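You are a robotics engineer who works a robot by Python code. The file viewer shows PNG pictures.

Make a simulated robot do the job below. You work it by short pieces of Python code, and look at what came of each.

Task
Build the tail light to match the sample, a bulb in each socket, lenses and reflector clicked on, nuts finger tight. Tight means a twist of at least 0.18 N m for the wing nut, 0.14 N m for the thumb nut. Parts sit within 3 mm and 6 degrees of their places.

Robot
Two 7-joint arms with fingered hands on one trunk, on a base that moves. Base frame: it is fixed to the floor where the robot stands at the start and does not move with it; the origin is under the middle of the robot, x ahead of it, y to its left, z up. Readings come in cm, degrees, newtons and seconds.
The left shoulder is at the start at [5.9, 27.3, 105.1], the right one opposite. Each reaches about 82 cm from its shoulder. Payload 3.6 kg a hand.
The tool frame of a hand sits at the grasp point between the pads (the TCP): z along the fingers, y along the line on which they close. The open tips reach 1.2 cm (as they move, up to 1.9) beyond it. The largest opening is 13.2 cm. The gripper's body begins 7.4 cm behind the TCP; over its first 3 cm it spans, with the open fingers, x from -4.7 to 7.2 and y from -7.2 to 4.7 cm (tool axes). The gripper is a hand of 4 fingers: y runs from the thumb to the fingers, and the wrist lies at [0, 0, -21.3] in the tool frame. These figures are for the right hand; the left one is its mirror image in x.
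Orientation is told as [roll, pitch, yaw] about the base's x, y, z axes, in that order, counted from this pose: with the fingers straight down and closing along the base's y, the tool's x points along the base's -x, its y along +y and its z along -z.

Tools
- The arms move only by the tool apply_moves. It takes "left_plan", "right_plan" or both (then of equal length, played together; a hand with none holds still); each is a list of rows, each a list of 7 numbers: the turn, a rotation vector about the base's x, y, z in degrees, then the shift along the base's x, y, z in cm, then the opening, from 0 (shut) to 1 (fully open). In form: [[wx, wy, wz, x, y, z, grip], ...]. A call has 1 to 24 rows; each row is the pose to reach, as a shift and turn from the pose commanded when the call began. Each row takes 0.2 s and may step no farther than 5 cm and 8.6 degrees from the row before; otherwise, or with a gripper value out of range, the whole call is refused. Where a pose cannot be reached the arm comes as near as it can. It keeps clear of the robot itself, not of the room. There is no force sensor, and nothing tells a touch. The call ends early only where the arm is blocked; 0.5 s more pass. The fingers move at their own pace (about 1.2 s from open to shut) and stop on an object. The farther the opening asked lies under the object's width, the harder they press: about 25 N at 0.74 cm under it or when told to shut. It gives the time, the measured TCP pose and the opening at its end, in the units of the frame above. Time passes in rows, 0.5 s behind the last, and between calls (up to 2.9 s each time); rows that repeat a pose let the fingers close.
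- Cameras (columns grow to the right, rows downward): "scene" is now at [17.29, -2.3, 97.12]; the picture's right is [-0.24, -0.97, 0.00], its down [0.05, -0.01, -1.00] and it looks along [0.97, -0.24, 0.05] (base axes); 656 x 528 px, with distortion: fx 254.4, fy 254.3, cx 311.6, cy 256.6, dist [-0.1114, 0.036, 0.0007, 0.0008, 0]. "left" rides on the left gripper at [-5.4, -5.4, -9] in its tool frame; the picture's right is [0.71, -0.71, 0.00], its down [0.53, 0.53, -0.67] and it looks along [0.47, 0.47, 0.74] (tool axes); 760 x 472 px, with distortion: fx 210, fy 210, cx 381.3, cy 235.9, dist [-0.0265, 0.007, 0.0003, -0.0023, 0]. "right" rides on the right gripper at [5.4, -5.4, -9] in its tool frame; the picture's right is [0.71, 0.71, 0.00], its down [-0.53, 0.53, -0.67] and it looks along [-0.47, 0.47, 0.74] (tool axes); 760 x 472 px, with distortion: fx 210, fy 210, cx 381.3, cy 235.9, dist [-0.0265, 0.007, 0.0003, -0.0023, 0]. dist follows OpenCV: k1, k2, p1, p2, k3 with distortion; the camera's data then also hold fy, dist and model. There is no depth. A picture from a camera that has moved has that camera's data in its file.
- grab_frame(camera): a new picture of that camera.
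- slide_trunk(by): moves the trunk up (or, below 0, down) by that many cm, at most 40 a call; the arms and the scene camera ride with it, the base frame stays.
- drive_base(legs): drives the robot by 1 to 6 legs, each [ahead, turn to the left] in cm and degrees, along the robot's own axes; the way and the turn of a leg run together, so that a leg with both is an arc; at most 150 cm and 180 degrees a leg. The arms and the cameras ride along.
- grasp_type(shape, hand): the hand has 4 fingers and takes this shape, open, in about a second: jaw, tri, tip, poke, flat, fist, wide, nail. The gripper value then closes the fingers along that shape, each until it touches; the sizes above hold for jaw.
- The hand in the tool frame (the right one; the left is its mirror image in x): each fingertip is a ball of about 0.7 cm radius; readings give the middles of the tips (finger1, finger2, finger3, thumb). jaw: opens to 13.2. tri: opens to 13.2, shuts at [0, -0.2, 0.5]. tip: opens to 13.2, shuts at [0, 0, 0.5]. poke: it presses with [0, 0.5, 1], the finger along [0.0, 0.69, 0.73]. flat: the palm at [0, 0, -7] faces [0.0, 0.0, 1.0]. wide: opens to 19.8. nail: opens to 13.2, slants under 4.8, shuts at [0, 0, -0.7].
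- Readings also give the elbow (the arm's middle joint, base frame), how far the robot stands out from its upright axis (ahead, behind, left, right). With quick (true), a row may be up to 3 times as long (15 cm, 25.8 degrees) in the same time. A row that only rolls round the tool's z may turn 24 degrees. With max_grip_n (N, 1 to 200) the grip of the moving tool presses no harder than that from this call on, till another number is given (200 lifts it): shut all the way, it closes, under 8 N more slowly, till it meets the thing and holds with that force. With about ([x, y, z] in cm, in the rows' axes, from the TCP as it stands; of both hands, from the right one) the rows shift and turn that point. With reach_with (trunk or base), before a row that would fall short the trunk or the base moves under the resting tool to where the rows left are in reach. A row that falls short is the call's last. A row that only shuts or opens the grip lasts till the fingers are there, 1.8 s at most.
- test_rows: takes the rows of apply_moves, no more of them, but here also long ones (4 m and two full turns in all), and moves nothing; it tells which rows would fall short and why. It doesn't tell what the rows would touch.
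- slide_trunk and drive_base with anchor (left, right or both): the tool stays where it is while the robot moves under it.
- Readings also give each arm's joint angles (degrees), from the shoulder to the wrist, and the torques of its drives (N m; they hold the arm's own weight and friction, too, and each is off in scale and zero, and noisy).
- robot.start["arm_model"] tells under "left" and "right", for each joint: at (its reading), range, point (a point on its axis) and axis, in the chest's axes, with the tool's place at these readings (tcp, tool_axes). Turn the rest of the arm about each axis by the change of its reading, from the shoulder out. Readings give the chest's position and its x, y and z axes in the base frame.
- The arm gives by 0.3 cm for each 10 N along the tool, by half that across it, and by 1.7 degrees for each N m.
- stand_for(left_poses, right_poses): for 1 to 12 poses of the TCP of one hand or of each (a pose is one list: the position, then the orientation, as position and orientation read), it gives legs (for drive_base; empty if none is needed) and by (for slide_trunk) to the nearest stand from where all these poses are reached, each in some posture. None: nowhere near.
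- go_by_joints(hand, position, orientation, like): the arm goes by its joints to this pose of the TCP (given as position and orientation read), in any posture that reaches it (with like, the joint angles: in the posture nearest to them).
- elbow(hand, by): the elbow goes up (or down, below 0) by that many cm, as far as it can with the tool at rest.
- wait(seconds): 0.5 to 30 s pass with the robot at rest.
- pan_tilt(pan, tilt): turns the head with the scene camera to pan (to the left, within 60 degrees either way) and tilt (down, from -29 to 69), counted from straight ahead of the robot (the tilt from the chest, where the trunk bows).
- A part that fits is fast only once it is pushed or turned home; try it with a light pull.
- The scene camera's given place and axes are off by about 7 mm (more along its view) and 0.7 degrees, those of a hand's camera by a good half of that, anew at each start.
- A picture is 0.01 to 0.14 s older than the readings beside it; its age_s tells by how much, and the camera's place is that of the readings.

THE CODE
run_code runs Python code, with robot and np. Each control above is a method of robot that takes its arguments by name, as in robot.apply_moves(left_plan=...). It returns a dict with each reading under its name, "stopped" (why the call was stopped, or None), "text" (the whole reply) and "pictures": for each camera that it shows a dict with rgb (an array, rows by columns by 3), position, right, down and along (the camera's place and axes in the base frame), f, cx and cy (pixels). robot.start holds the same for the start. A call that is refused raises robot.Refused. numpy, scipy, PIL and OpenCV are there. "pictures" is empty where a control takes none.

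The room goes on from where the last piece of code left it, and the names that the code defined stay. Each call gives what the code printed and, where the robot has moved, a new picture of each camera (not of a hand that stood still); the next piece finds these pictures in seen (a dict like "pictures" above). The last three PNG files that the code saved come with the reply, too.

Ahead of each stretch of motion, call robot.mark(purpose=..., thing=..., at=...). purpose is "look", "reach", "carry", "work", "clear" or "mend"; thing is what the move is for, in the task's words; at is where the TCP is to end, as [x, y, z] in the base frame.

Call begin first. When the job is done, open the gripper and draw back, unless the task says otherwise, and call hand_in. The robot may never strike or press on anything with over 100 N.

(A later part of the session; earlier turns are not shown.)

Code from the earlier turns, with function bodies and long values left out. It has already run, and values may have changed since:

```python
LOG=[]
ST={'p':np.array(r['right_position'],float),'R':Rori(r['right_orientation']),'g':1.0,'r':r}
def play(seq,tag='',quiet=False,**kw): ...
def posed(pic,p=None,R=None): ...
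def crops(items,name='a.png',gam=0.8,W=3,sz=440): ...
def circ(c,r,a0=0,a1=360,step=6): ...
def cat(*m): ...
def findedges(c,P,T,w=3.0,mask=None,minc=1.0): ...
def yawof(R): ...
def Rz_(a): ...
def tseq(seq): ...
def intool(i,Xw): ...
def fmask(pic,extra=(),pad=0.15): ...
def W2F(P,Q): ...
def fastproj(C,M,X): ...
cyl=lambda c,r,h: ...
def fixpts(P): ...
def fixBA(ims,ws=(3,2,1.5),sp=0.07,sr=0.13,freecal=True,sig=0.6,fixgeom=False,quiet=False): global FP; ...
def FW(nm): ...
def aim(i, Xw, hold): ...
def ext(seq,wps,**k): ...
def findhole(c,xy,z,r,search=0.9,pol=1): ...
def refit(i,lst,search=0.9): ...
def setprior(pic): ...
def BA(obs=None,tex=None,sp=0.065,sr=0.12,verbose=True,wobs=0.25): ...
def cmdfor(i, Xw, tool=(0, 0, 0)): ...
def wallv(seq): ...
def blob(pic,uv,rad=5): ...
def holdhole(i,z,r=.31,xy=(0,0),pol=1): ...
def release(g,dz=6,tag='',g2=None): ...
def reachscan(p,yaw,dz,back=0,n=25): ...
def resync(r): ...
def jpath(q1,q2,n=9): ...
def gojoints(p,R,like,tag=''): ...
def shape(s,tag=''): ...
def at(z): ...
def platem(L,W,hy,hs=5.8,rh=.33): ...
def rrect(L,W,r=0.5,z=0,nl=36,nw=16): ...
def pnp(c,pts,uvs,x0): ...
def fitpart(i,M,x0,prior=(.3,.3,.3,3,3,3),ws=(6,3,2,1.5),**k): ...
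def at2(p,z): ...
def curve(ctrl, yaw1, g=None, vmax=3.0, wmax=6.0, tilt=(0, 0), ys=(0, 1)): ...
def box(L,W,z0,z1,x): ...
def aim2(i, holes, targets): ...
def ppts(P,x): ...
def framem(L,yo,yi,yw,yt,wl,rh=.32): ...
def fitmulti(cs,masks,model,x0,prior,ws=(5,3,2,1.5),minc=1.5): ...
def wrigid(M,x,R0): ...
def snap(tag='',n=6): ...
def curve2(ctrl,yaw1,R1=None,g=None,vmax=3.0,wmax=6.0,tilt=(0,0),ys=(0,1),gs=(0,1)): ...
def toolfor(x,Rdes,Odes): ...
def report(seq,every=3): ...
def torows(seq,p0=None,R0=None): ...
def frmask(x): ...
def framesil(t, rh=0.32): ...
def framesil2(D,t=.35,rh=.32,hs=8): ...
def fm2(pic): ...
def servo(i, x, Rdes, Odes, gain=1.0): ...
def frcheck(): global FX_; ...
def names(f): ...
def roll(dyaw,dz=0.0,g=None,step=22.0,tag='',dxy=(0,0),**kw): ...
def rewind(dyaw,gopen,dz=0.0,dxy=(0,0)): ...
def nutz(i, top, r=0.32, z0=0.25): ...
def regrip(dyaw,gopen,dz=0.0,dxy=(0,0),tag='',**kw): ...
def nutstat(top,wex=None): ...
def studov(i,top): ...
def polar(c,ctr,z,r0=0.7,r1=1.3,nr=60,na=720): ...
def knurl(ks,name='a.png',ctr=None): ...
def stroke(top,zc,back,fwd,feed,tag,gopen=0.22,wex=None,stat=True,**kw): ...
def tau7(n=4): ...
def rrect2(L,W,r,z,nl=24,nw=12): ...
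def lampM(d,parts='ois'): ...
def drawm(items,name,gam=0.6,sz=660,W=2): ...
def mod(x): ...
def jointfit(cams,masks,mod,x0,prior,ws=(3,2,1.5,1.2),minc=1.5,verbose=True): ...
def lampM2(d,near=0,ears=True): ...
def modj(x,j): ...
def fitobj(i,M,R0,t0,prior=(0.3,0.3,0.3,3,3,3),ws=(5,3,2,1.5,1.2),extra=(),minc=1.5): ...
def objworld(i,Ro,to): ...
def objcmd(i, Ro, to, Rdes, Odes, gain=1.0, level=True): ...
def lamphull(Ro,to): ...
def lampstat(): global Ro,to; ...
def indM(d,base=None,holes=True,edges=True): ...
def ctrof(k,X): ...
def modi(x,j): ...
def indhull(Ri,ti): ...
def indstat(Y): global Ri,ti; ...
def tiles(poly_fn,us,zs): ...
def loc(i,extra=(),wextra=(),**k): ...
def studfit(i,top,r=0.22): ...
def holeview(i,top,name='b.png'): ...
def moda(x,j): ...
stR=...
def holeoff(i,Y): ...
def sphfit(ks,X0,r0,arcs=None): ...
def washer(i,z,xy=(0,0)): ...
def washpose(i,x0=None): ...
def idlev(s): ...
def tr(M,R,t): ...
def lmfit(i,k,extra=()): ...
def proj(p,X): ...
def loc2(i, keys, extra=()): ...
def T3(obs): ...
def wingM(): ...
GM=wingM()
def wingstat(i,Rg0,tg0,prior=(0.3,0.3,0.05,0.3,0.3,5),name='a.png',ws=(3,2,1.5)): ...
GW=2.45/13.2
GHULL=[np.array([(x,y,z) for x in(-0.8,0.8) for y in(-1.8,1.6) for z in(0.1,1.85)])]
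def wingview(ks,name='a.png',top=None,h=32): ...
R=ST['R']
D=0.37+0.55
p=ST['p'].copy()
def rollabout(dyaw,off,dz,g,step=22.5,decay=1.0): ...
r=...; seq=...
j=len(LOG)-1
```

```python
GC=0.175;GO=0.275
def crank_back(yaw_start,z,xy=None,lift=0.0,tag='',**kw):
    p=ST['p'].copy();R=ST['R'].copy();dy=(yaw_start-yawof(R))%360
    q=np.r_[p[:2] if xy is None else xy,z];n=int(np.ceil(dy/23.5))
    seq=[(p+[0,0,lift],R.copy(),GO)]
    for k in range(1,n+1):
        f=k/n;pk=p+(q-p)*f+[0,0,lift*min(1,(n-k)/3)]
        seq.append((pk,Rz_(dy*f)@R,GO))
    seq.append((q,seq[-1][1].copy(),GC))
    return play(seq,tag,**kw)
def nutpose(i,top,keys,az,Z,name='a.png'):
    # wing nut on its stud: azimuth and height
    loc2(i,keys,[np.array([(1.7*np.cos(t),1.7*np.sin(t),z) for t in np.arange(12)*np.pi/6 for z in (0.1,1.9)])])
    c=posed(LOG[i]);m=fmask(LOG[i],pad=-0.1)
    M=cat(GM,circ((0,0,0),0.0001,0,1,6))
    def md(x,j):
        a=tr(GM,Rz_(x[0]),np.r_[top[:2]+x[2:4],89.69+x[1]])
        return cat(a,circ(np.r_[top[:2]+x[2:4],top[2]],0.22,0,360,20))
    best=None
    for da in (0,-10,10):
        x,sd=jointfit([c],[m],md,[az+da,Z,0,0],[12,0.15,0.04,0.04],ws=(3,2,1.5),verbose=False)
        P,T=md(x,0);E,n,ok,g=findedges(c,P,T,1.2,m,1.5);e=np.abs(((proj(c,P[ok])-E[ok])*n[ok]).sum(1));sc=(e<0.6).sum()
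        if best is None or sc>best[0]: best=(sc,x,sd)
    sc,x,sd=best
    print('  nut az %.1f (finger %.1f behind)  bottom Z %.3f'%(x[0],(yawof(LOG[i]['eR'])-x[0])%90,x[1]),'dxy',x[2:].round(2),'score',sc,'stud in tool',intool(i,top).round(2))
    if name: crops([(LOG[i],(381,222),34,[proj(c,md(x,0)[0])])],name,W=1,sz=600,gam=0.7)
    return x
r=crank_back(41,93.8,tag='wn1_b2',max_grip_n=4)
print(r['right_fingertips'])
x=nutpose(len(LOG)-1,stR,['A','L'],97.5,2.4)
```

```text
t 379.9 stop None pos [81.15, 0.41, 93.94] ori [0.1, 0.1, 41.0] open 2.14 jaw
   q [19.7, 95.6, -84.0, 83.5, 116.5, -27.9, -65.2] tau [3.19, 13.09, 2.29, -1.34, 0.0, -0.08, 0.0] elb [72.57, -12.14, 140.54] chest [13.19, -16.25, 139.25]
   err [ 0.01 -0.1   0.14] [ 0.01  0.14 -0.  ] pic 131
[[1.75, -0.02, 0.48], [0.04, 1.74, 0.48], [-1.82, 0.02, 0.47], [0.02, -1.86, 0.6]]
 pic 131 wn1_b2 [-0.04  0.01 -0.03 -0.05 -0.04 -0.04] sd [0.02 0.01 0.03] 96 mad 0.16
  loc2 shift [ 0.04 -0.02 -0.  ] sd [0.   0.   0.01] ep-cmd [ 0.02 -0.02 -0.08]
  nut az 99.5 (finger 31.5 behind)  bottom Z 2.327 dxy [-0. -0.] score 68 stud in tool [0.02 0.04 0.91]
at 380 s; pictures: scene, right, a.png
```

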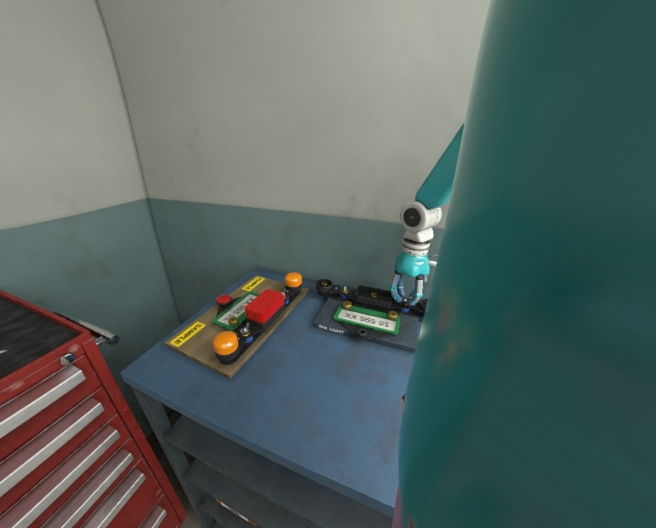

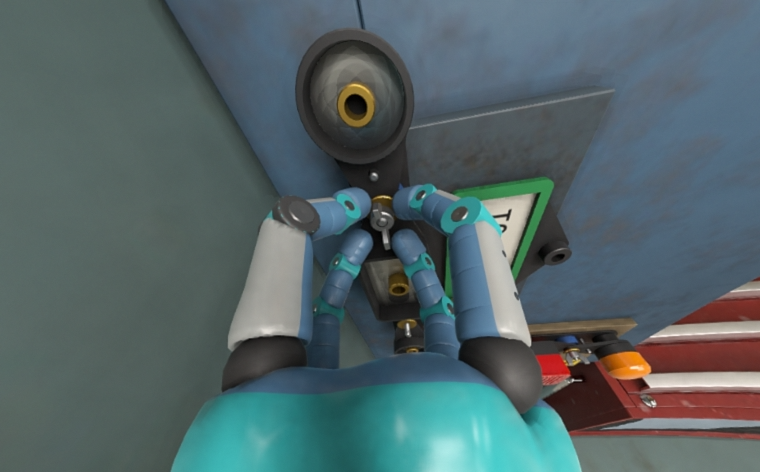

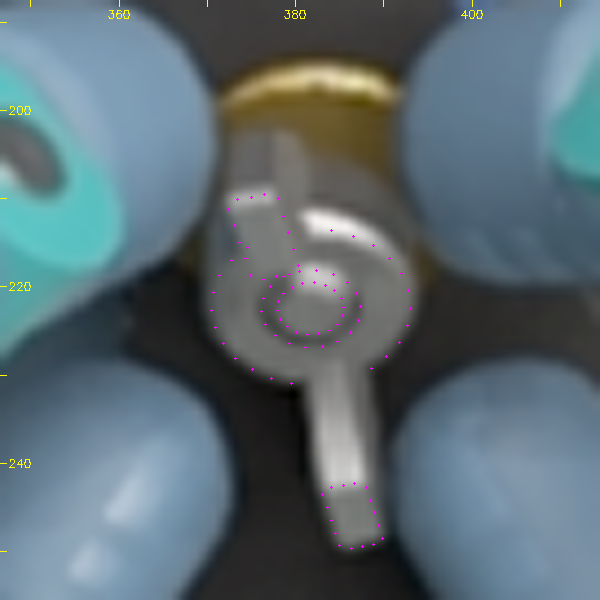

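```python
seq=roll(-219,dz=-0.06,g=GC,step=22);print(wallv(seq))
r=play(seq,'wn1_s2')
print(r['right_fingertips'])
x=nutpose(len(LOG)-1,stR,['L','N2'],-178-22+360,2.27)
```

```text
[50.65 48.24]
t 382.9 stop None pos [81.09, 0.31, 93.91] ori [0.4, -0.1, -178.1] open 2.27 jaw
   q [47.9, 93.5, -120.9, 82.7, 135.0, -21.4, 141.8] tau [4.06, 10.68, 1.42, -2.09, -0.03, 0.05, -0.01] elb [72.04, -8.24, 141.28] chest [13.19, -16.24, 139.27]
   err [-0.05 -0.2   0.17] [-0.4   0.09 -0.1 ] pic 132
[[1.75, -0.02, 0.48], [0.02, 1.68, 0.46], [-1.82, 0.02, 0.47], [0.07, -1.75, 0.56]]
 pic 132 wn1_s2 [ 0.04 -0.07  0.   -0.    0.02  0.07] sd [0.02 0.03 0.04] 72 mad 0.25
  loc2 shift [-0.02  0.06 -0.07] sd [0.   0.   0.01] ep-cmd [-0.02 -0.08 -0.11]
  nut az 143.5 (finger 38.4 behind)  bottom Z 2.191 dxy [0.04 0.03] score 55 stud in tool [ 0.   -0.08  0.82]
at 383 s; pictures: scene, right, a.png
```

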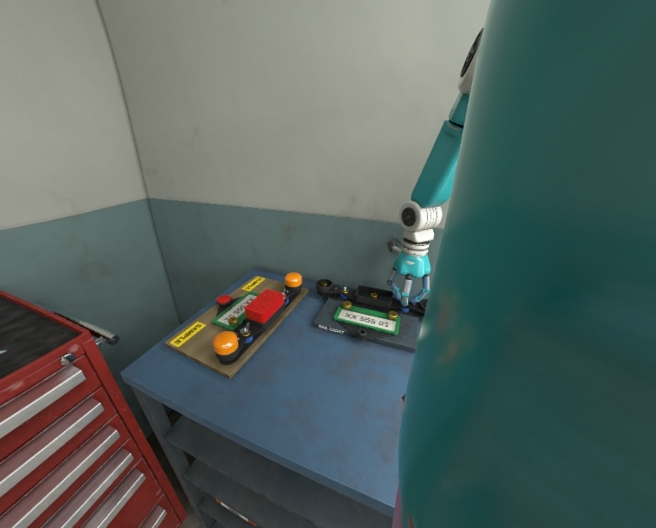

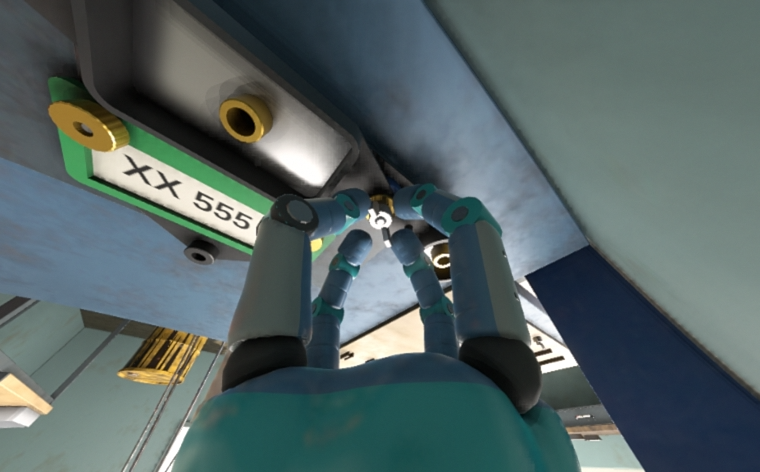

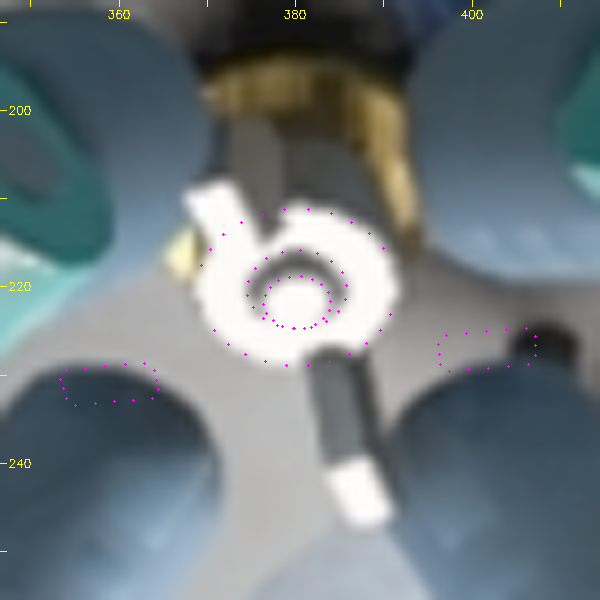

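```python
azn=70.5;Zn=2.26
x=nutpose(len(LOG)-1,stR,['L','N2'],azn,Zn,name=None)
def crankstroke(top,Zn,azn,keys0,keys1,tag,fwd=279.5,lift=0.0,ystart=101.5):
    r=crank_back(ystart,89.69+Zn+1.87,lift=lift,tag=tag+'b',quiet=True)
    if r['stopped']: return None
    x0=nutpose(len(LOG)-1,top,keys0,azn,Zn,name=None)
    r=play(roll(-fwd,dz=-0.075*fwd/280,g=GC,step=23.4),tag,quiet=True)
    if r['stopped']: return None
    print('  tau7',r['right_joint torques'][6],'open',r['right_opening'],'tips',r['right_fingertips'])
    az1=x0[0]-(fwd-((ystart-x0[0])%90-21))
    x=nutpose(len(LOG)-1,top,keys1,az1%180,Zn-0.075*fwd/280,name=None)
    return x0,x
for k in range(3):
    o=crankstroke(stR,Zn,azn,['A','L'],['L','N2'],'wn1_s%d'%(k+3))
    if o is None: break
    Zn-=0.075;azn=o[1][0]
    if ST['r']['right_joint torques'][6]>0.1: break
crops([(LOG[k],(381,218),30) for k in range(133,len(LOG))][-6:],'a.png',gam=0.7)
```

```text
pic 132 wn1_s2 [ 0.04 -0.07  0.   -0.01  0.01  0.07] sd [0.02 0.03 0.04] 72 mad 0.27
  loc2 shift [-0.03  0.05 -0.07] sd [0.   0.   0.01] ep-cmd [-0.02 -0.08 -0.11]
  nut az 67.3 (finger 24.7 behind)  bottom Z 2.192 dxy [0.04 0.03] score 62 stud in tool [ 0.   -0.08  0.82]
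 pic 133 wn1_s3b [-0.01 -0.03  0.02  0.    0.03  0.03] sd [0.02 0.04 0.04] 67 mad 0.30
  loc2 shift [-0.02  0.01  0.01] sd [0.01 0.01 0.01] ep-cmd [0.02 0.   0.02]
  nut az 68.0 (finger 33.4 behind)  bottom Z 2.277 dxy [0.02 0.01] score 58 stud in tool [-0.    0.05  1.03]
  tau7 -0.04 open 2.24 tips [[1.72, -0.07, 0.43], [-0.04, 1.87, 0.45], [-1.8, 0.06, 0.47], [0.07, -1.75, 0.56]]
 pic 134 wn1_s3 [ 0.03 -0.07  0.07  0.01  0.09  0.08] sd [0.02 0.03 0.04] 71 mad 0.25
  loc2 shift [-0.01  0.03 -0.07] sd [0.   0.   0.01] ep-cmd [ 0.08 -0.01  0.03]
  nut az 158.3 (finger 23.7 behind)  bottom Z 2.105 dxy [0.04 0.03] score 53 stud in tool [-0.1  -0.    0.97]
 pic 135 wn1_s4b [ 0.03 -0.02  0.03  0.02  0.04  0.05] sd [0.02 0.04 0.04] 67 mad 0.30
  loc2 shift [-0.02  0.04 -0.  ] sd [0.01 0.01 0.01] ep-cmd [0.06 0.04 0.02]
  nut az 157.9 (finger 33.5 behind)  bottom Z 2.138 dxy [-0.02  0.05] score 65 stud in tool [0.03 0.09 0.96]
  tau7 0.03 open 2.36 tips [[1.88, 0.02, 0.46], [-0.04, 1.87, 0.45], [-1.82, 0.05, 0.48], [0.05, -1.87, 0.49]]
 pic 136 wn1_s4 [ 0.02 -0.07  0.01  0.05  0.05  0.12] sd [0.02 0.03 0.04] 73 mad 0.27
  loc2 shift [-0.02  0.06 -0.02] sd [0.   0.   0.01] ep-cmd [-0.02 -0.04  0.02]
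  nut az 70.6 (finger 21.5 behind)  bottom Z 2.030 dxy [0.03 0.03] score 61 stud in tool [ 0.01 -0.03  0.88]
 pic 137 wn1_s5b [0.03 0.   0.08 0.07 0.1  0.06] sd [0.02 0.04 0.04] 68 mad 0.31
  loc2 shift [-0.04  0.08 -0.03] sd [0.01 0.01 0.01] ep-cmd [0.03 0.09 0.07]
  nut az 69.6 (finger 32.0 behind)  bottom Z 2.013 dxy [-0.02  0.04] score 55 stud in tool [0.08 0.07 0.93]
  tau7 -0.03 open 2.2 tips [[1.93, 0.04, 0.59], [0.01, 1.85, 0.59], [-1.9, 0.02, 0.51], [0.05, -1.79, 0.65]]
 pic 138 wn1_s5 [ 0.02 -0.08 -0.01 -0.04  0.03  0.07] sd [0.02 0.03 0.03] 74 mad 0.27
  loc2 shift [-0.02  0.06 -0.06] sd [0.   0.   0.01] ep-cmd [ 0.01 -0.03 -0.02]
  nut az 161.0 (finger 21.0 behind)  bottom Z 1.941 dxy [0.03 0.04] score 57 stud in tool [-0.03 -0.02  0.76]
at 405 s; pictures: scene, a.png
```

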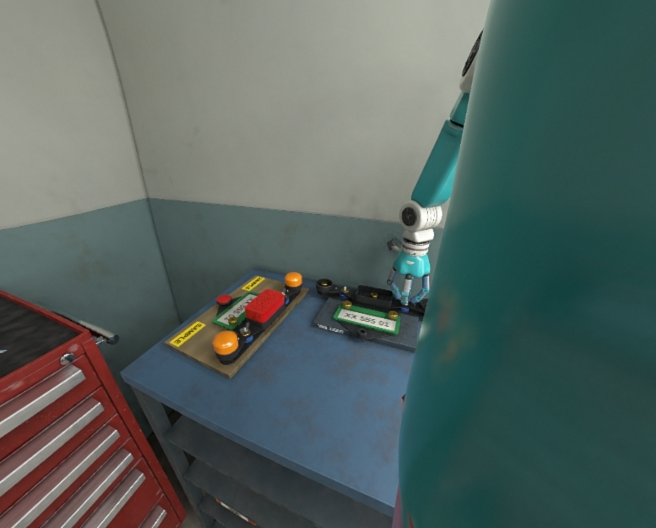

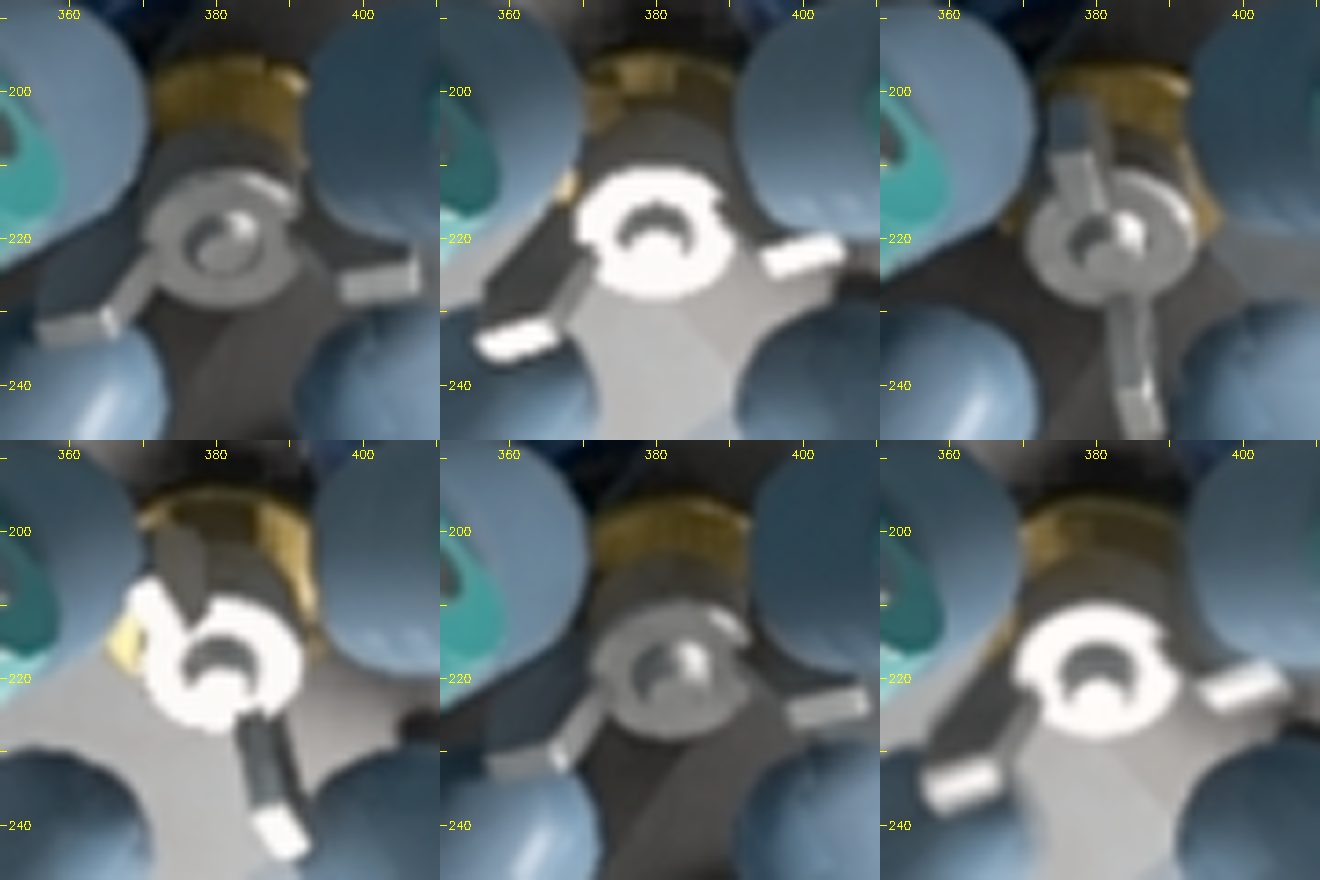

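```python
import inspect
x=nutpose(len(LOG)-1,stR,['L','N2'],161,1.95)
```

```text
 pic 138 wn1_s5 [ 0.02 -0.08 -0.01 -0.04  0.03  0.07] sd [0.02 0.03 0.03] 74 mad 0.27
  loc2 shift [-0.02  0.06 -0.06] sd [0.   0.   0.01] ep-cmd [ 0.01 -0.03 -0.02]
  nut az 161.0 (finger 21.1 behind)  bottom Z 1.937 dxy [0.02 0.04] score 58 stud in tool [-0.03 -0.02  0.76]
at 405 s; pictures: a.png
```

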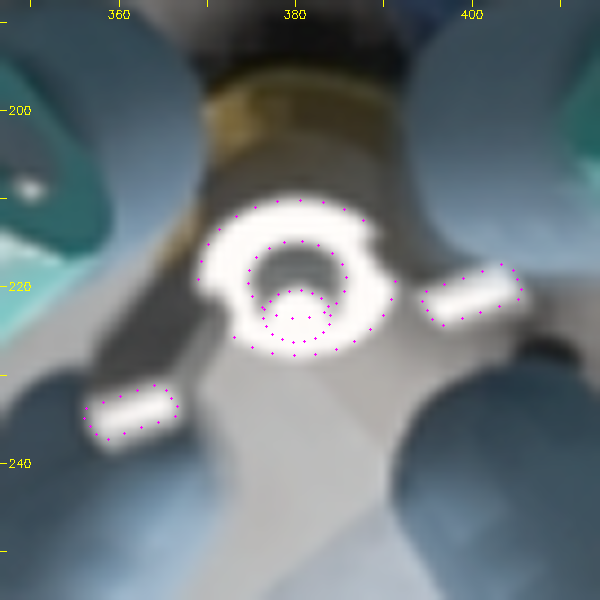

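```python
robot.mark(purpose='work',thing='first wing nut',at=[81.13,0.51,93.5])
r=crank_back(101.5,89.69+1.98+1.87,lift=0.3,tag='wn1_s6b')
x=nutpose(len(LOG)-1,stR,['A','L'],161,1.98,name=None)
def crankwatch(total,step=46.5,thr=0.12,tag=''):
    done=0
    while done<total-1:
        d=min(step,total-done)
        r=play(roll(-d,dz=-0.1*d/360,g=GC,step=23.4),quiet=True);done+=d
        t=r['right_joint torques'][6]
        print('turned',done,'yaw',r['right_orientation'][2],'cmd',round(yawof(ST['R']),1),'tau7',t,'open',r['right_opening'],'tips',r['right_fingertips'])
        if r['stopped'] or abs(t+0.03)>thr: break
    if tag: snap(tag)
    return done
done=crankwatch(279,tag='wn1_s6')
```

```text
t 409.6 stop None pos [81.19, 0.4, 93.9] ori [-0.2, 0.2, 101.6] open 2.48 jaw
   q [15.1, 95.3, -77.8, 83.3, 114.1, -29.5, -124.5] tau [3.26, 13.65, 2.48, -1.25, -0.01, -0.04, -0.02] elb [72.68, -12.63, 139.66] chest [13.23, -16.33, 139.08]
   err [ 0.05 -0.11  0.36] [-0.16 -0.24  0.1 ] pic 139
 pic 139 wn1_s6b [ 0.04 -0.04  0.05  0.03  0.06  0.08] sd [0.02 0.04 0.04] 69 mad 0.28
  loc2 shift [-0.04  0.08 -0.03] sd [0.01 0.01 0.01] ep-cmd [0.05 0.03 0.09]
  nut az 154.1 (finger 37.5 behind)  bottom Z 1.980 dxy [-0.02  0.05] score 59 stud in tool [0.02 0.08 0.81]
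turned 46.5 yaw 55.0 cmd 55.0 tau7 -0.02 open 2.38 tips [[1.84, 0.0, 0.5], [-0.03, 1.86, 0.45], [-1.81, -0.01, 0.44], [0.03, -1.82, 0.53]]
turned 93.0 yaw 8.3 cmd 8.5 tau7 0.0 open 2.45 tips [[1.84, 0.0, 0.5], [-0.03, 1.86, 0.45], [-1.81, -0.01, 0.44], [0.03, -1.82, 0.53]]
turned 139.5 yaw -38.1 cmd -38.0 tau7 0.02 open 2.34 tips [[1.84, 0.0, 0.5], [0.03, 1.78, 0.54], [-1.81, -0.01, 0.44], [-0.01, -1.81, 0.53]]
turned 186.0 yaw -84.7 cmd -84.5 tau7 0.01 open 2.35 tips [[1.84, 0.0, 0.5], [-0.05, 1.82, 0.5], [-1.81, -0.01, 0.44], [0.01, -1.83, 0.64]]
turned 232.5 yaw -130.7 cmd -131.0 tau7 0.03 open 2.37 tips [[1.84, 0.0, 0.5], [0.01, 1.86, 0.6], [-1.81, -0.01, 0.44], [0.08, -1.85, 0.52]]
turned 279.0 yaw -177.6 cmd -177.5 tau7 -0.06 open 2.37 tips [[1.84, 0.0, 0.5], [0.05, 1.48, 0.31], [-1.81, -0.01, 0.44], [0.04, -1.47, 0.44]]
at 415 s; pictures: scene
```

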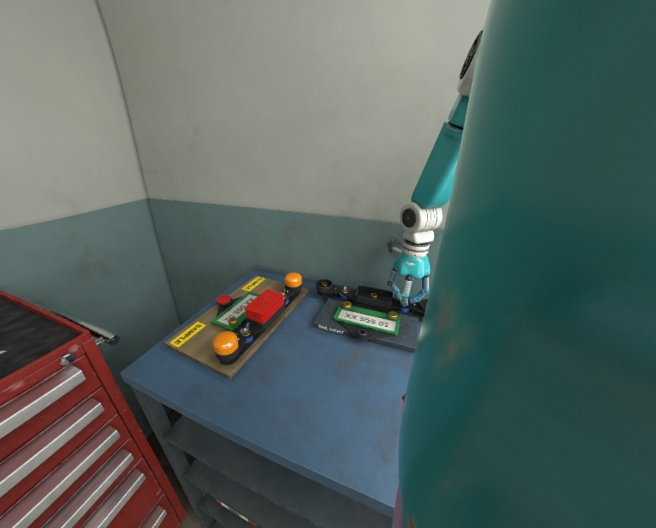

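```python
i=len(LOG)-1
print(LOG[i]['r']['text'])
crops([(LOG[139],(381,222),45,[]),(LOG[i],(381,222),45,[])],'b.png',W=2,sz=660,gam=0.7)
x=nutpose(i,stR,['L','N2'],161,1.9,name='a.png')
```

```text
Traceback (most recent call last):
  File "code207", line 3, in <module>
    print(LOG[i]['r']['text'])
          ~~~~~~~~~~~^^^^^^^^
KeyError: 'text'
at 415 s; pictures: none, as the robot has not moved
```

```python
i=len(LOG)-1
print(ST['r']['text'])
crops([(LOG[139],(381,222),45,[]),(LOG[i],(381,222),45,[])],'b.png',W=2,sz=660,gam=0.7)
x=nutpose(i,stR,['L','N2'],161,1.9,name='a.png')
```

```text
time_s: 415.4
left_position: [14.49, 25.43, 150.47]
left_orientation: [0.0, 0.1, 88.5]
left_opening: 13.18
left_shape: jaw
left_fingertips: [[-7.28, -0.04, 0.48], [0.01, 7.33, 0.48], [7.33, -0.03, 0.52], [-0.01, -7.22, 0.51]]
left_joint angles: [120.3, 22.6, -61.4, 56.9, -68.6, 115.1, -21.0]
left_joint torques: [12.28, 6.53, 3.42, -2.02, 0.04, -0.07, -0.07]
left_elbow: [-8.5, 14.09, 158.88]
right_position: [81.13, 0.45, 93.65]
right_orientation: [-0.2, 0.0, -177.6]
right_opening: 2.37
right_shape: jaw
right_fingertips: [[1.84, 0.0, 0.5], [0.05, 1.48, 0.31], [-1.81, -0.01, 0.44], [0.04, -1.47, 0.44]]
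right_joint angles: [47.4, 93.1, -120.9, 82.2, 137.1, -20.7, 139.3]
right_joint torques: [4.69, 10.47, 1.26, -1.64, -0.07, 0.03, -0.06]
right_elbow: [72.18, -8.39, 141.22]
right joints allow a turn about the tool's z of: [50.0, -330.0]
trunk travel left (down, up): [-66.9, 0.7]
robot x, y, heading: [13.53, -16.48, 88.3]
stands out: [49.9, 25.8, 34.2, 74.9]
chest position: [13.26, -16.31, 139.29]
chest axes: [[0.0279, 0.9996, 0.0001], [-0.9996, 0.0279, 0.0001], [0.0001, -0.0001, 1.0]]
head pan, tilt: [-60.0, 25.1]
 pic 140 wn1_s6 [ 0.05 -0.05  0.01  0.06  0.07  0.12] sd [0.02 0.03 0.03] 74 mad 0.23
  loc2 shift [ 0.01  0.01 -0.07] sd [0.   0.   0.01] ep-cmd [ 0.08 -0.03 -0.07]
  nut az 142.4 (finger 40.2 behind)  bottom Z 1.823 dxy [ 0.01 -0.01] score 52 stud in tool [-0.1  -0.03  0.58]
at 415 s; pictures: b.png, a.png
```

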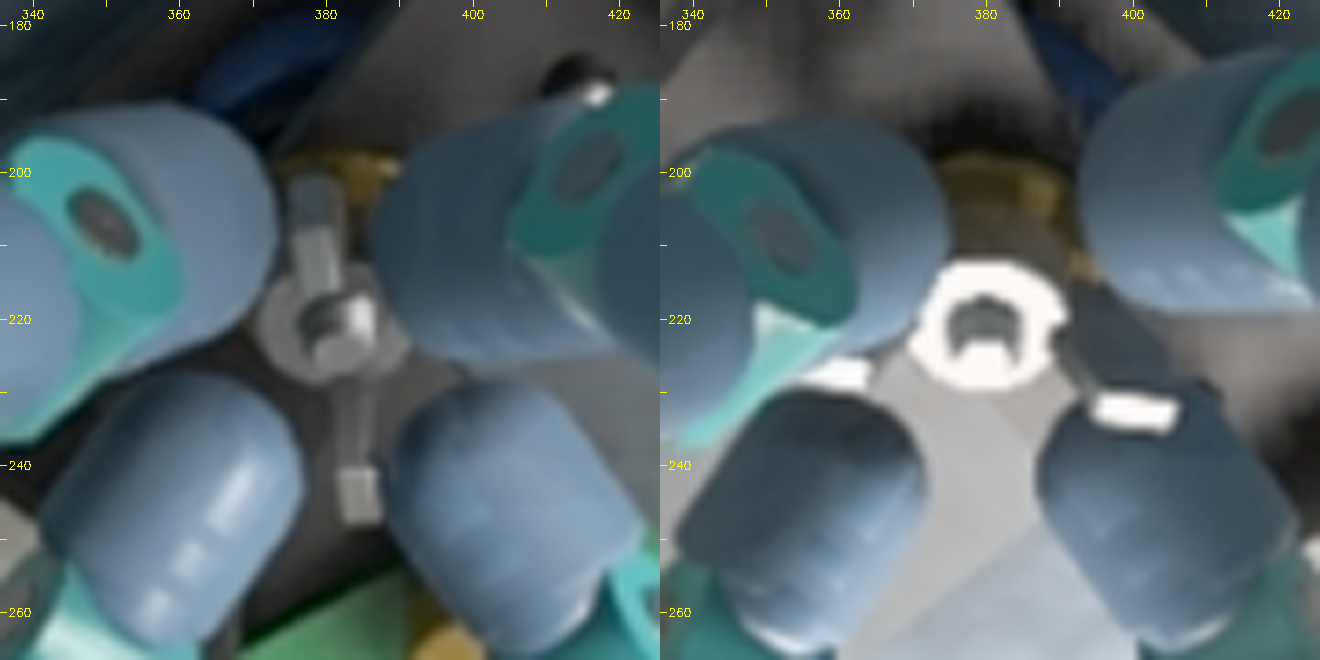

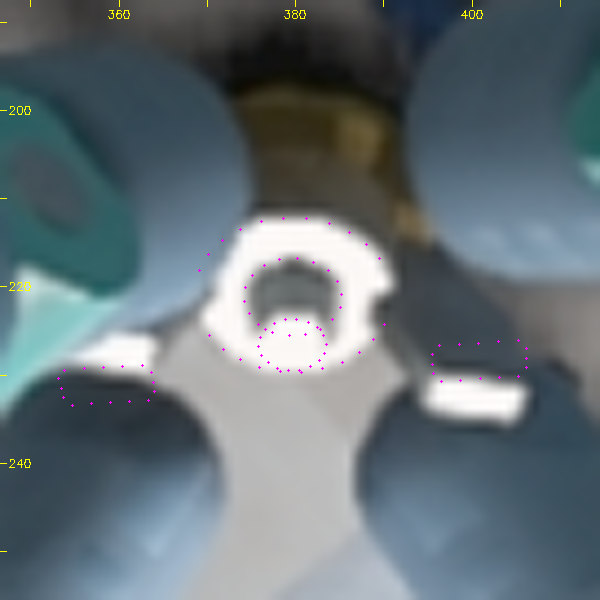

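```python
x=nutpose(140,stR,['L','N2'],128,1.85,name='a.png')
azn=x[0]
```

```text
pic 140 wn1_s6 [ 0.05 -0.05  0.01  0.06  0.07  0.12] sd [0.02 0.03 0.03] 74 mad 0.23
  loc2 shift [ 0.01  0.01 -0.07] sd [0.   0.   0.01] ep-cmd [ 0.08 -0.03 -0.07]
  nut az 142.4 (finger 40.2 behind)  bottom Z 1.820 dxy [ 0.01 -0.01] score 52 stud in tool [-0.1  -0.03  0.58]
at 415 s; pictures: a.png
```

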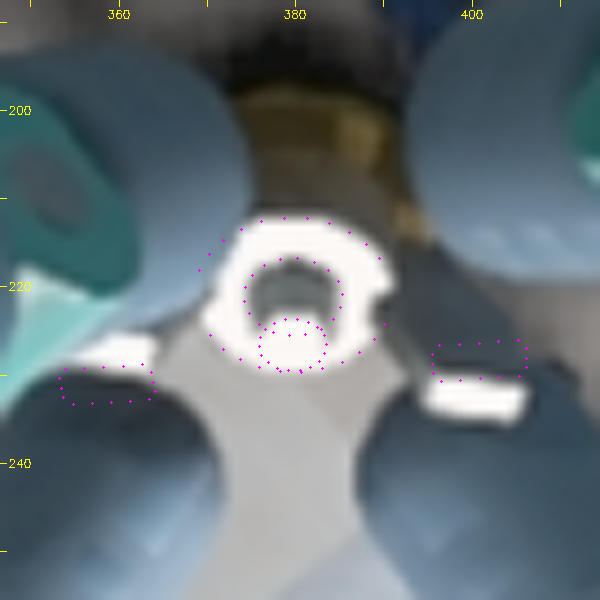

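```python
GC0=GC
GT=0.12
def tight_back(yaw_start,z,xy=None,lift=0.25,tag='',force=12):
    p=ST['p'].copy();R=ST['R'].copy();dy=(yaw_start-yawof(R))%360
    q=np.r_[p[:2] if xy is None else xy,z];n=int(np.ceil(dy/23.5))
    seq=[(p+[0,0,lift],R.copy(),GO)]
    for k in range(1,n+1):
        f=k/n;seq.append((np.r_[p[:2]+(q-p)[:2]*f,p[2]+lift],Rz_(dy*f)@R,GO))
    seq.append((q+[0,0,0.1],seq[-1][1].copy(),0.18))
    seq.append((q,seq[-1][1].copy(),GT))
    return play(seq,tag,max_grip_n=force)
r=tight_back(-97,89.69+1.85+1.80,tag='wn1_t0')
print(r['right_fingertips'])
r=play(roll(-25,g=GT,step=13),'wn1_t1');print(r['right_fingertips'])
crops([(LOG[-2],(381,222),45,[]),(LOG[-1],(381,222),45,[])],'b.png',W=2,sz=660,gam=0.7)
```

```text
t 417.3 stop None pos [81.11, 0.33, 93.42] ori [0.0, -0.1, -97.1] open 2.31 jaw
   q [36.7, 94.4, -106.4, 82.5, 127.0, -23.6, 66.0] tau [3.79, 11.71, 1.74, -1.47, 0.03, -0.01, 0.01] elb [72.41, -9.48, 140.69] chest [13.28, -16.3, 139.25]
   err [-0.03 -0.18  0.08] [-0.1   0.01 -0.1 ] pic 141
[[1.46, 0.0, 0.46], [-0.03, 1.52, 0.35], [-1.44, -0.07, 0.44], [0.01, -1.58, 0.35]]
t 418.2 stop None pos [81.12, 0.37, 93.42] ori [0.1, -0.1, -122.0] open 1.75 jaw
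   q [39.4, 94.1, -109.8, 82.5, 128.4, -23.0, 90.2] tau [4.64, 10.82, 2.16, -0.51, 0.25, -0.19, 0.01] elb [72.46, -9.32, 140.77] chest [13.32, -16.32, 139.24]
   err [-0.02 -0.14  0.08] [-0.14 -0.03  0.  ] pic 142
[[0.96, -0.01, 0.14], [0.01, 1.04, 0.28], [-0.87, 0.07, 0.22], [0.0, -1.16, 0.32]]
at 418 s; pictures: scene, right, b.png
```

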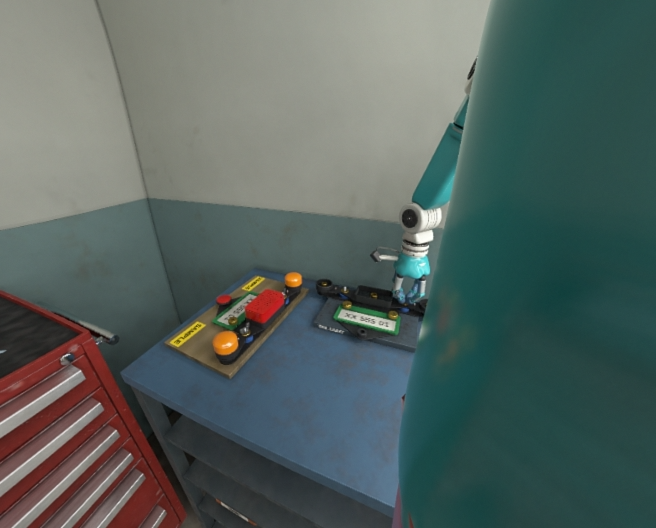

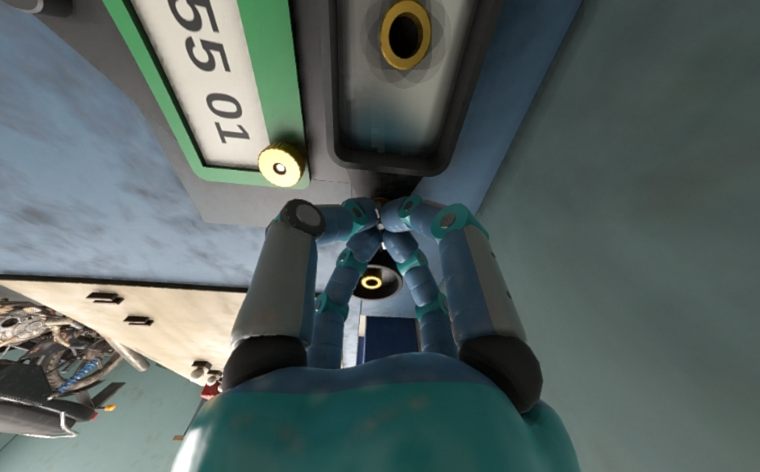

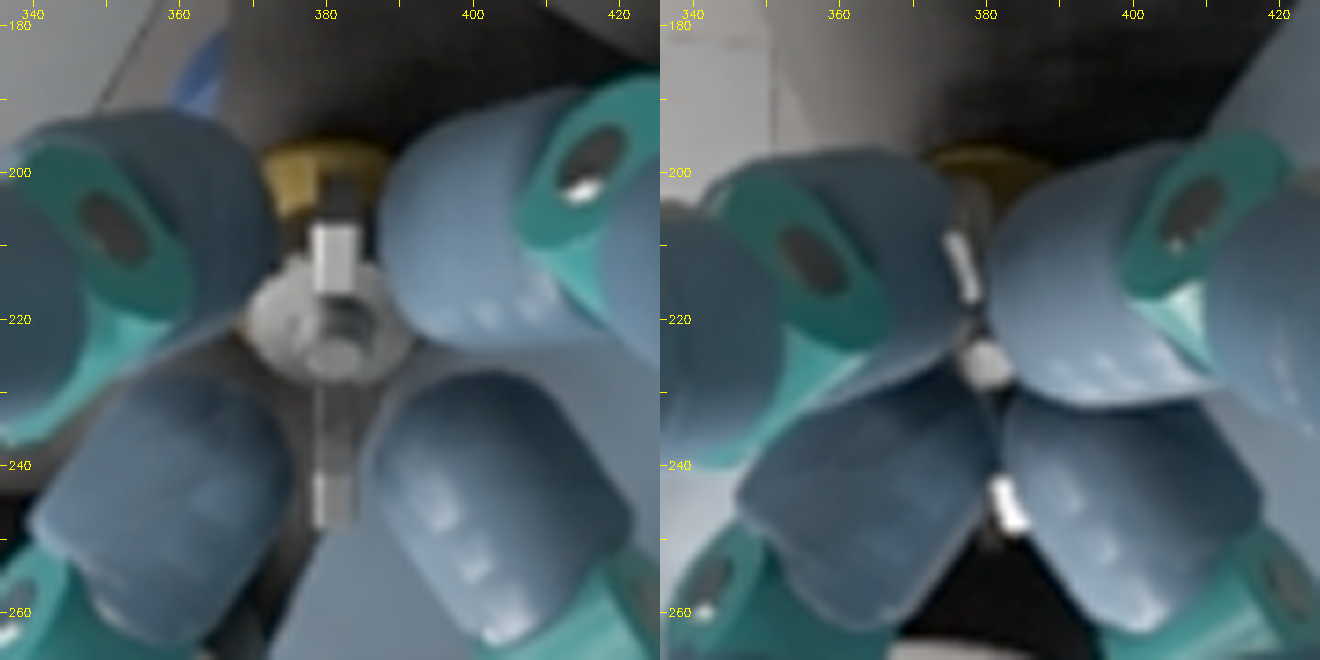

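```python
def tighten(step,maxtot,thr,g=GT,base=0.0):
    tot=0
    while tot<maxtot-0.5:
        d=min(step,maxtot-tot)
        r=play(roll(-d,g=g,step=13),quiet=True);tot+=d
        t=r['right_joint torques'][6]
        print('turned',tot,'yaw',r['right_orientation'][2],'cmd',round(yawof(ST['R']),1),'tau',r['right_joint torques'],'tips',r['right_fingertips'])
        if r['stopped'] or abs(t-base)>thr: break
    return r
r=tighten(14,56,0.27)
snap('wn1_t2')
crops([(LOG[-2],(381,222),45,[]),(LOG[-1],(381,222),45,[])],'b.png',W=2,sz=660,gam=0.7)
```

```text
turned 14 yaw -135.8 cmd -136.0 tau [4.44, 9.73, 1.7, 0.1, 0.25, -0.23, 0.11] tips [[0.96, -0.01, 0.14], [-0.03, 1.19, 0.33], [-0.87, 0.07, 0.22], [-0.02, -1.3, 0.32]]
turned 28 yaw -149.7 cmd -150.0 tau [4.14, 9.92, 1.75, -0.87, 0.35, -0.32, 0.15] tips [[0.96, -0.01, 0.14], [-0.03, 1.19, 0.33], [-0.87, 0.07, 0.22], [-0.05, -1.34, 0.48]]
turned 42 yaw -163.8 cmd -164.0 tau [4.98, 10.2, 2.04, -2.06, 0.15, 0.24, 0.14] tips [[0.9, -0.01, 0.2], [0.07, 1.21, 0.37], [-1.04, 0.02, 0.28], [-0.05, -1.34, 0.48]]
turned 56 yaw -177.9 cmd -178.0 tau [5.57, 9.99, 2.08, -1.93, 0.27, 0.18, 0.19] tips [[0.82, 0.01, 0.28], [0.07, 1.21, 0.37], [-0.87, -0.02, 0.23], [-0.05, -1.34, 0.48]]
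at 423 s; pictures: scene, right, b.png
```

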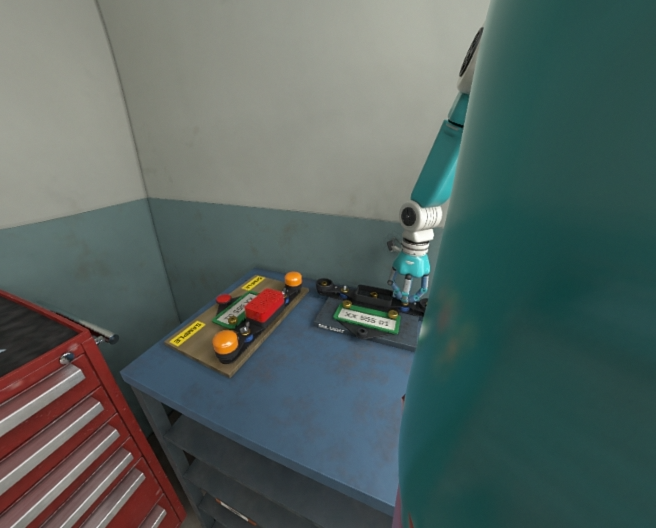

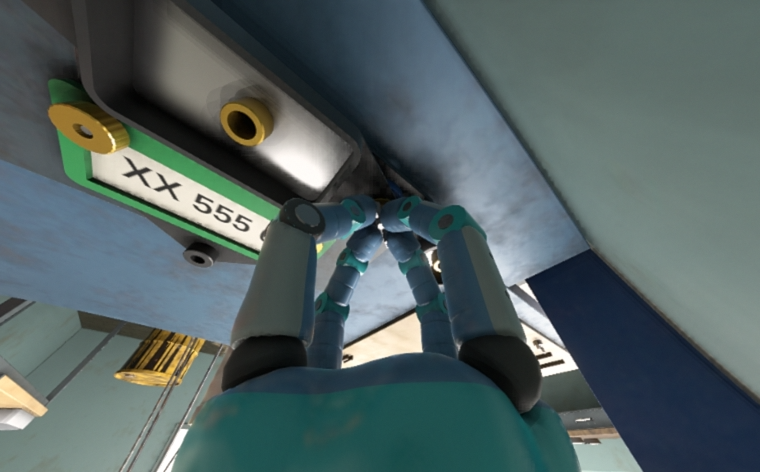

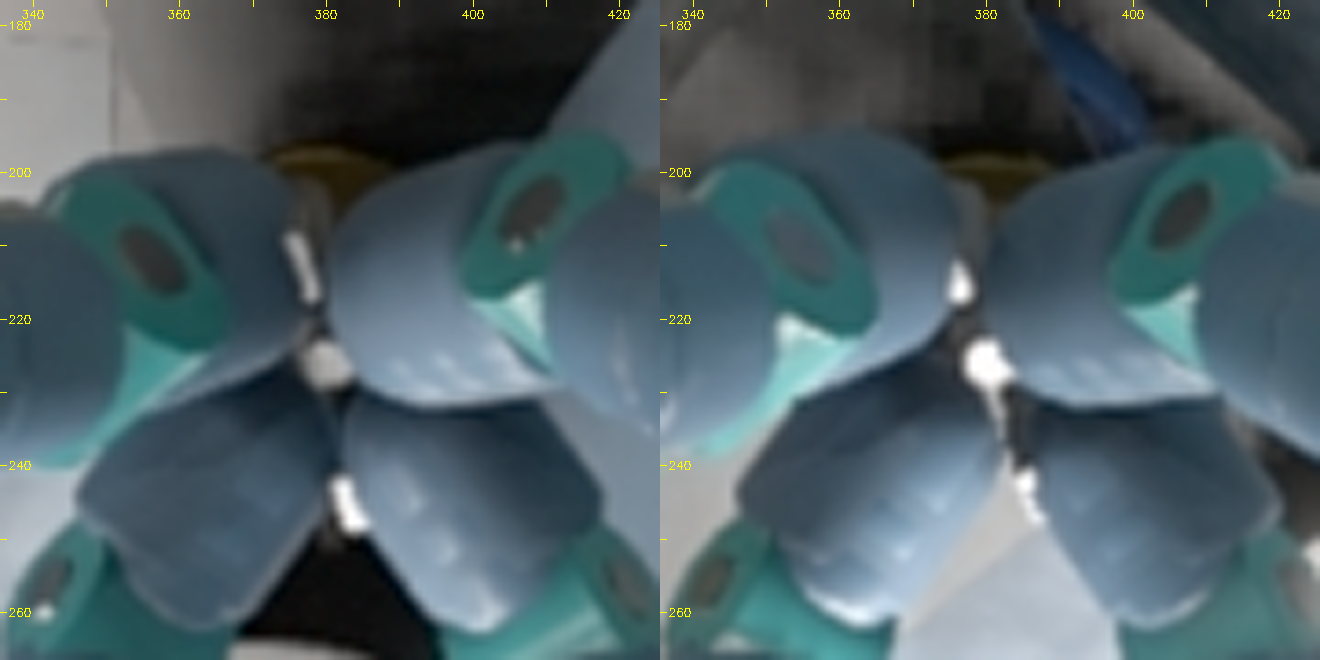

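```python
r=tight_back(-76,89.69+1.85+1.80,tag='wn1_t3',force=15)
print(r['right_fingertips'])
r=play(roll(-25,g=GT,step=13),quiet=True);print(r['right_joint torques'],r['right_fingertips'])
r=tighten(15,75,0.28)
snap('wn1_t4')
crops([(LOG[-2],(381,222),45,[]),(LOG[-1],(381,222),45,[])],'b.png',W=2,sz=660,gam=0.7)
```

```text
t 424.6 stop None pos [81.11, 0.43, 93.56] ori [0.1, 0.0, -76.0] open 1.93 jaw
   q [31.5, 95.2, -99.0, 83.3, 122.0, -25.2, 48.6] tau [3.47, 12.13, 2.06, -1.59, 0.06, -0.13, -0.04] elb [72.47, -10.52, 140.68] chest [13.18, -16.29, 138.96]
   err [-0.03 -0.08  0.22] [ 0.02 -0.1  -0.  ] pic 144
[[1.57, 0.0, 0.54], [-0.04, 1.54, 0.55], [-1.5, -0.01, 0.47], [0.02, -1.49, 0.46]]
[3.9, 11.84, 1.79, -1.11, 0.19, -0.06, 0.29] [[1.54, 0.03, 0.52], [-0.04, 1.54, 0.55], [-1.46, -0.03, 0.58], [0.02, -1.49, 0.46]]
turned 15 yaw -115.9 cmd -116.0 tau [3.48, 10.32, 1.45, 0.65, 0.45, -0.39, 0.04] tips [[1.8, -0.02, 0.59], [-0.04, 1.54, 0.55], [-1.66, 0.03, 0.52], [0.02, -1.49, 0.46]]
turned 30 yaw -131.3 cmd -131.0 tau [4.81, 7.69, 3.37, 1.83, 0.83, -0.56, 0.02] tips [[1.8, -0.02, 0.59], [-0.04, 1.54, 0.55], [-1.44, 0.09, 0.48], [0.02, -1.49, 0.46]]
turned 45 yaw -145.8 cmd -146.0 tau [7.13, 8.01, 4.3, 1.31, 0.66, 0.37, 0.14] tips [[0.73, -0.04, 0.16], [-0.04, 1.54, 0.55], [-1.45, -0.02, 0.51], [-0.03, -1.47, 0.62]]
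turned 60 yaw -160.8 cmd -161.0 tau [9.48, 6.51, 6.39, 1.0, 0.98, 1.07, 0.25] tips [[1.44, 0.02, 0.5], [-0.04, 1.54, 0.55], [-1.45, -0.02, 0.51], [-0.07, -1.49, 0.51]]
turned 75 yaw -175.8 cmd -176.0 tau [3.9, 11.0, 1.81, -1.72, 0.08, -0.1, -0.05] tips [[1.44, 0.02, 0.5], [-0.04, 1.54, 0.55], [-1.53, -0.01, 0.51], [-0.05, -1.39, 0.58]]
at 431 s; pictures: scene, b.png
```

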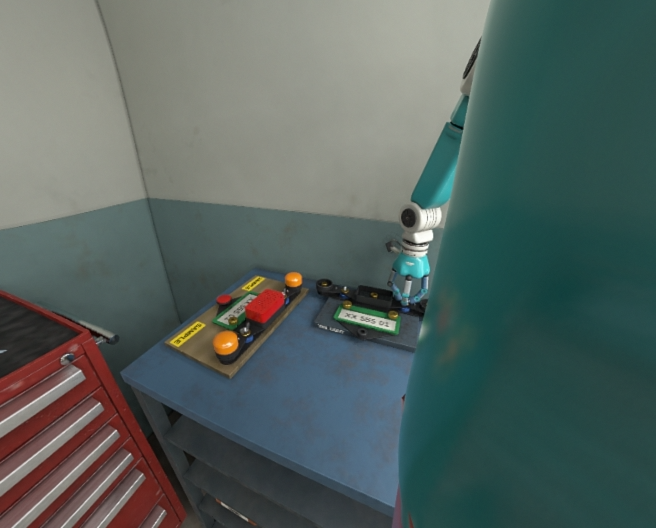

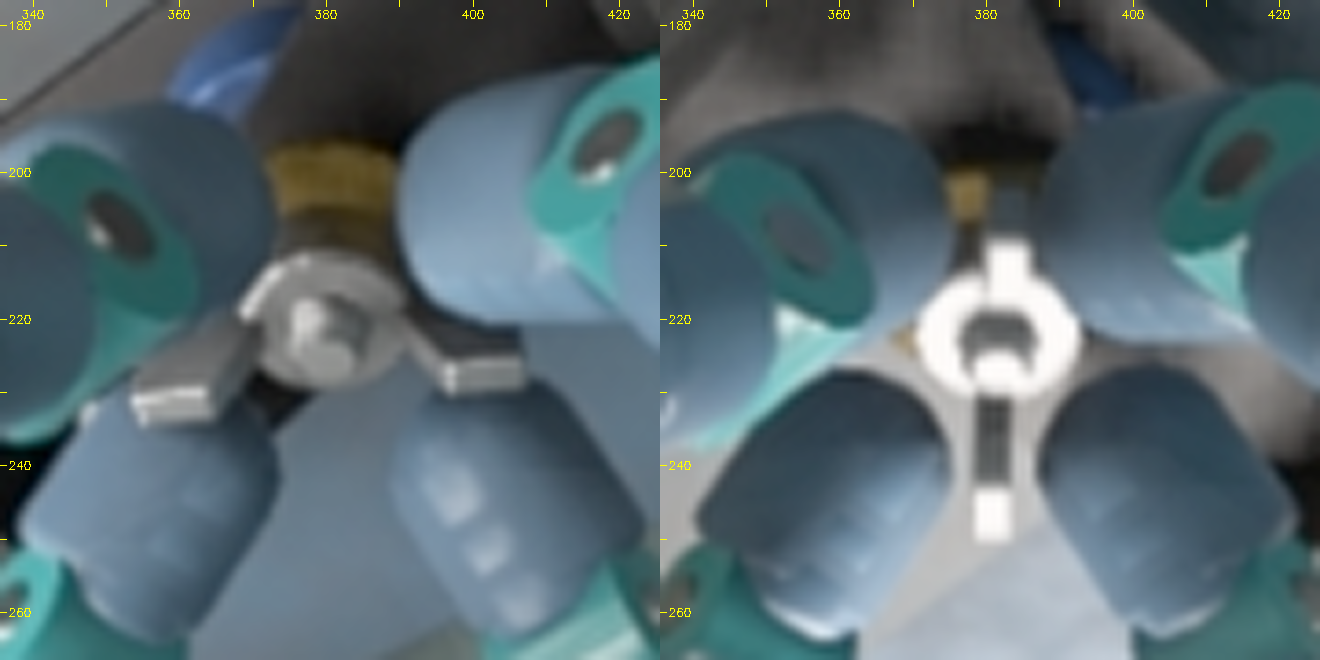

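```python
for k in range(118,len(LOG)):
    print(k,LOG[k].get('tag'),np.round(LOG[k]['cp0'],2),round(yawof(LOG[k]['cR0']),1))
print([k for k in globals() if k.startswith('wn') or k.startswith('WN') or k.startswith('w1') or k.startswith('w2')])
print(GM[0].round(2)[::4])
```

```text
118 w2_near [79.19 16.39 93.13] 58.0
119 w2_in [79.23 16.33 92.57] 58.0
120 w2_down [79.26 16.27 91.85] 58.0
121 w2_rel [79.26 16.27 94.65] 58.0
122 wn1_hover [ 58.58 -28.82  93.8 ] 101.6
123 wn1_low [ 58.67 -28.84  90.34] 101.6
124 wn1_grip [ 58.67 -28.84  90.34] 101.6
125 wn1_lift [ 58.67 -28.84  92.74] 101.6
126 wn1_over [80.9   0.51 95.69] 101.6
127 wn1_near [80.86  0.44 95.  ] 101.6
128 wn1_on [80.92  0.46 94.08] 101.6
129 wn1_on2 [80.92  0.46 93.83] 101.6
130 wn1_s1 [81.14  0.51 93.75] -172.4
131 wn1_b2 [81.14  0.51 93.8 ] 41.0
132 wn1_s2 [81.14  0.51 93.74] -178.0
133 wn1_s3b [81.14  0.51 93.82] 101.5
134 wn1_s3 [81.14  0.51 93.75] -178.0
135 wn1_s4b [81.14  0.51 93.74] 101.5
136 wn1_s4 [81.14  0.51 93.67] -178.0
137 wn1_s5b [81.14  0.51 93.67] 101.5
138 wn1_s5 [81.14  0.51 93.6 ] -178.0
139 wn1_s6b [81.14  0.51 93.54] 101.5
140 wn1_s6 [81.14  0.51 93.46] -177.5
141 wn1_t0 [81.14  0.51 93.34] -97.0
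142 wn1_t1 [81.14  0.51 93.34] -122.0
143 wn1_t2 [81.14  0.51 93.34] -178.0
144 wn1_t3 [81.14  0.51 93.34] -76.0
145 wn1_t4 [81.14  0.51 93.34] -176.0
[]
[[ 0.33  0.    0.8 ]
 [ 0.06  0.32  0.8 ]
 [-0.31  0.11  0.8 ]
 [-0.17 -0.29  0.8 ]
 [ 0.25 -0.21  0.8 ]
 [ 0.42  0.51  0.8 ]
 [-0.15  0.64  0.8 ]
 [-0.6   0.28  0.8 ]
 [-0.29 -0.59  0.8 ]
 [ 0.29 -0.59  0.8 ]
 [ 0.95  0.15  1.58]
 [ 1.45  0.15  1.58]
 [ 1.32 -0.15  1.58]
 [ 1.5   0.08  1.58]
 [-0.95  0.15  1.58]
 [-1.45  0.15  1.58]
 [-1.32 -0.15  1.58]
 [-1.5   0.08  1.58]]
at 431 s; pictures: none, as the robot has not moved
```

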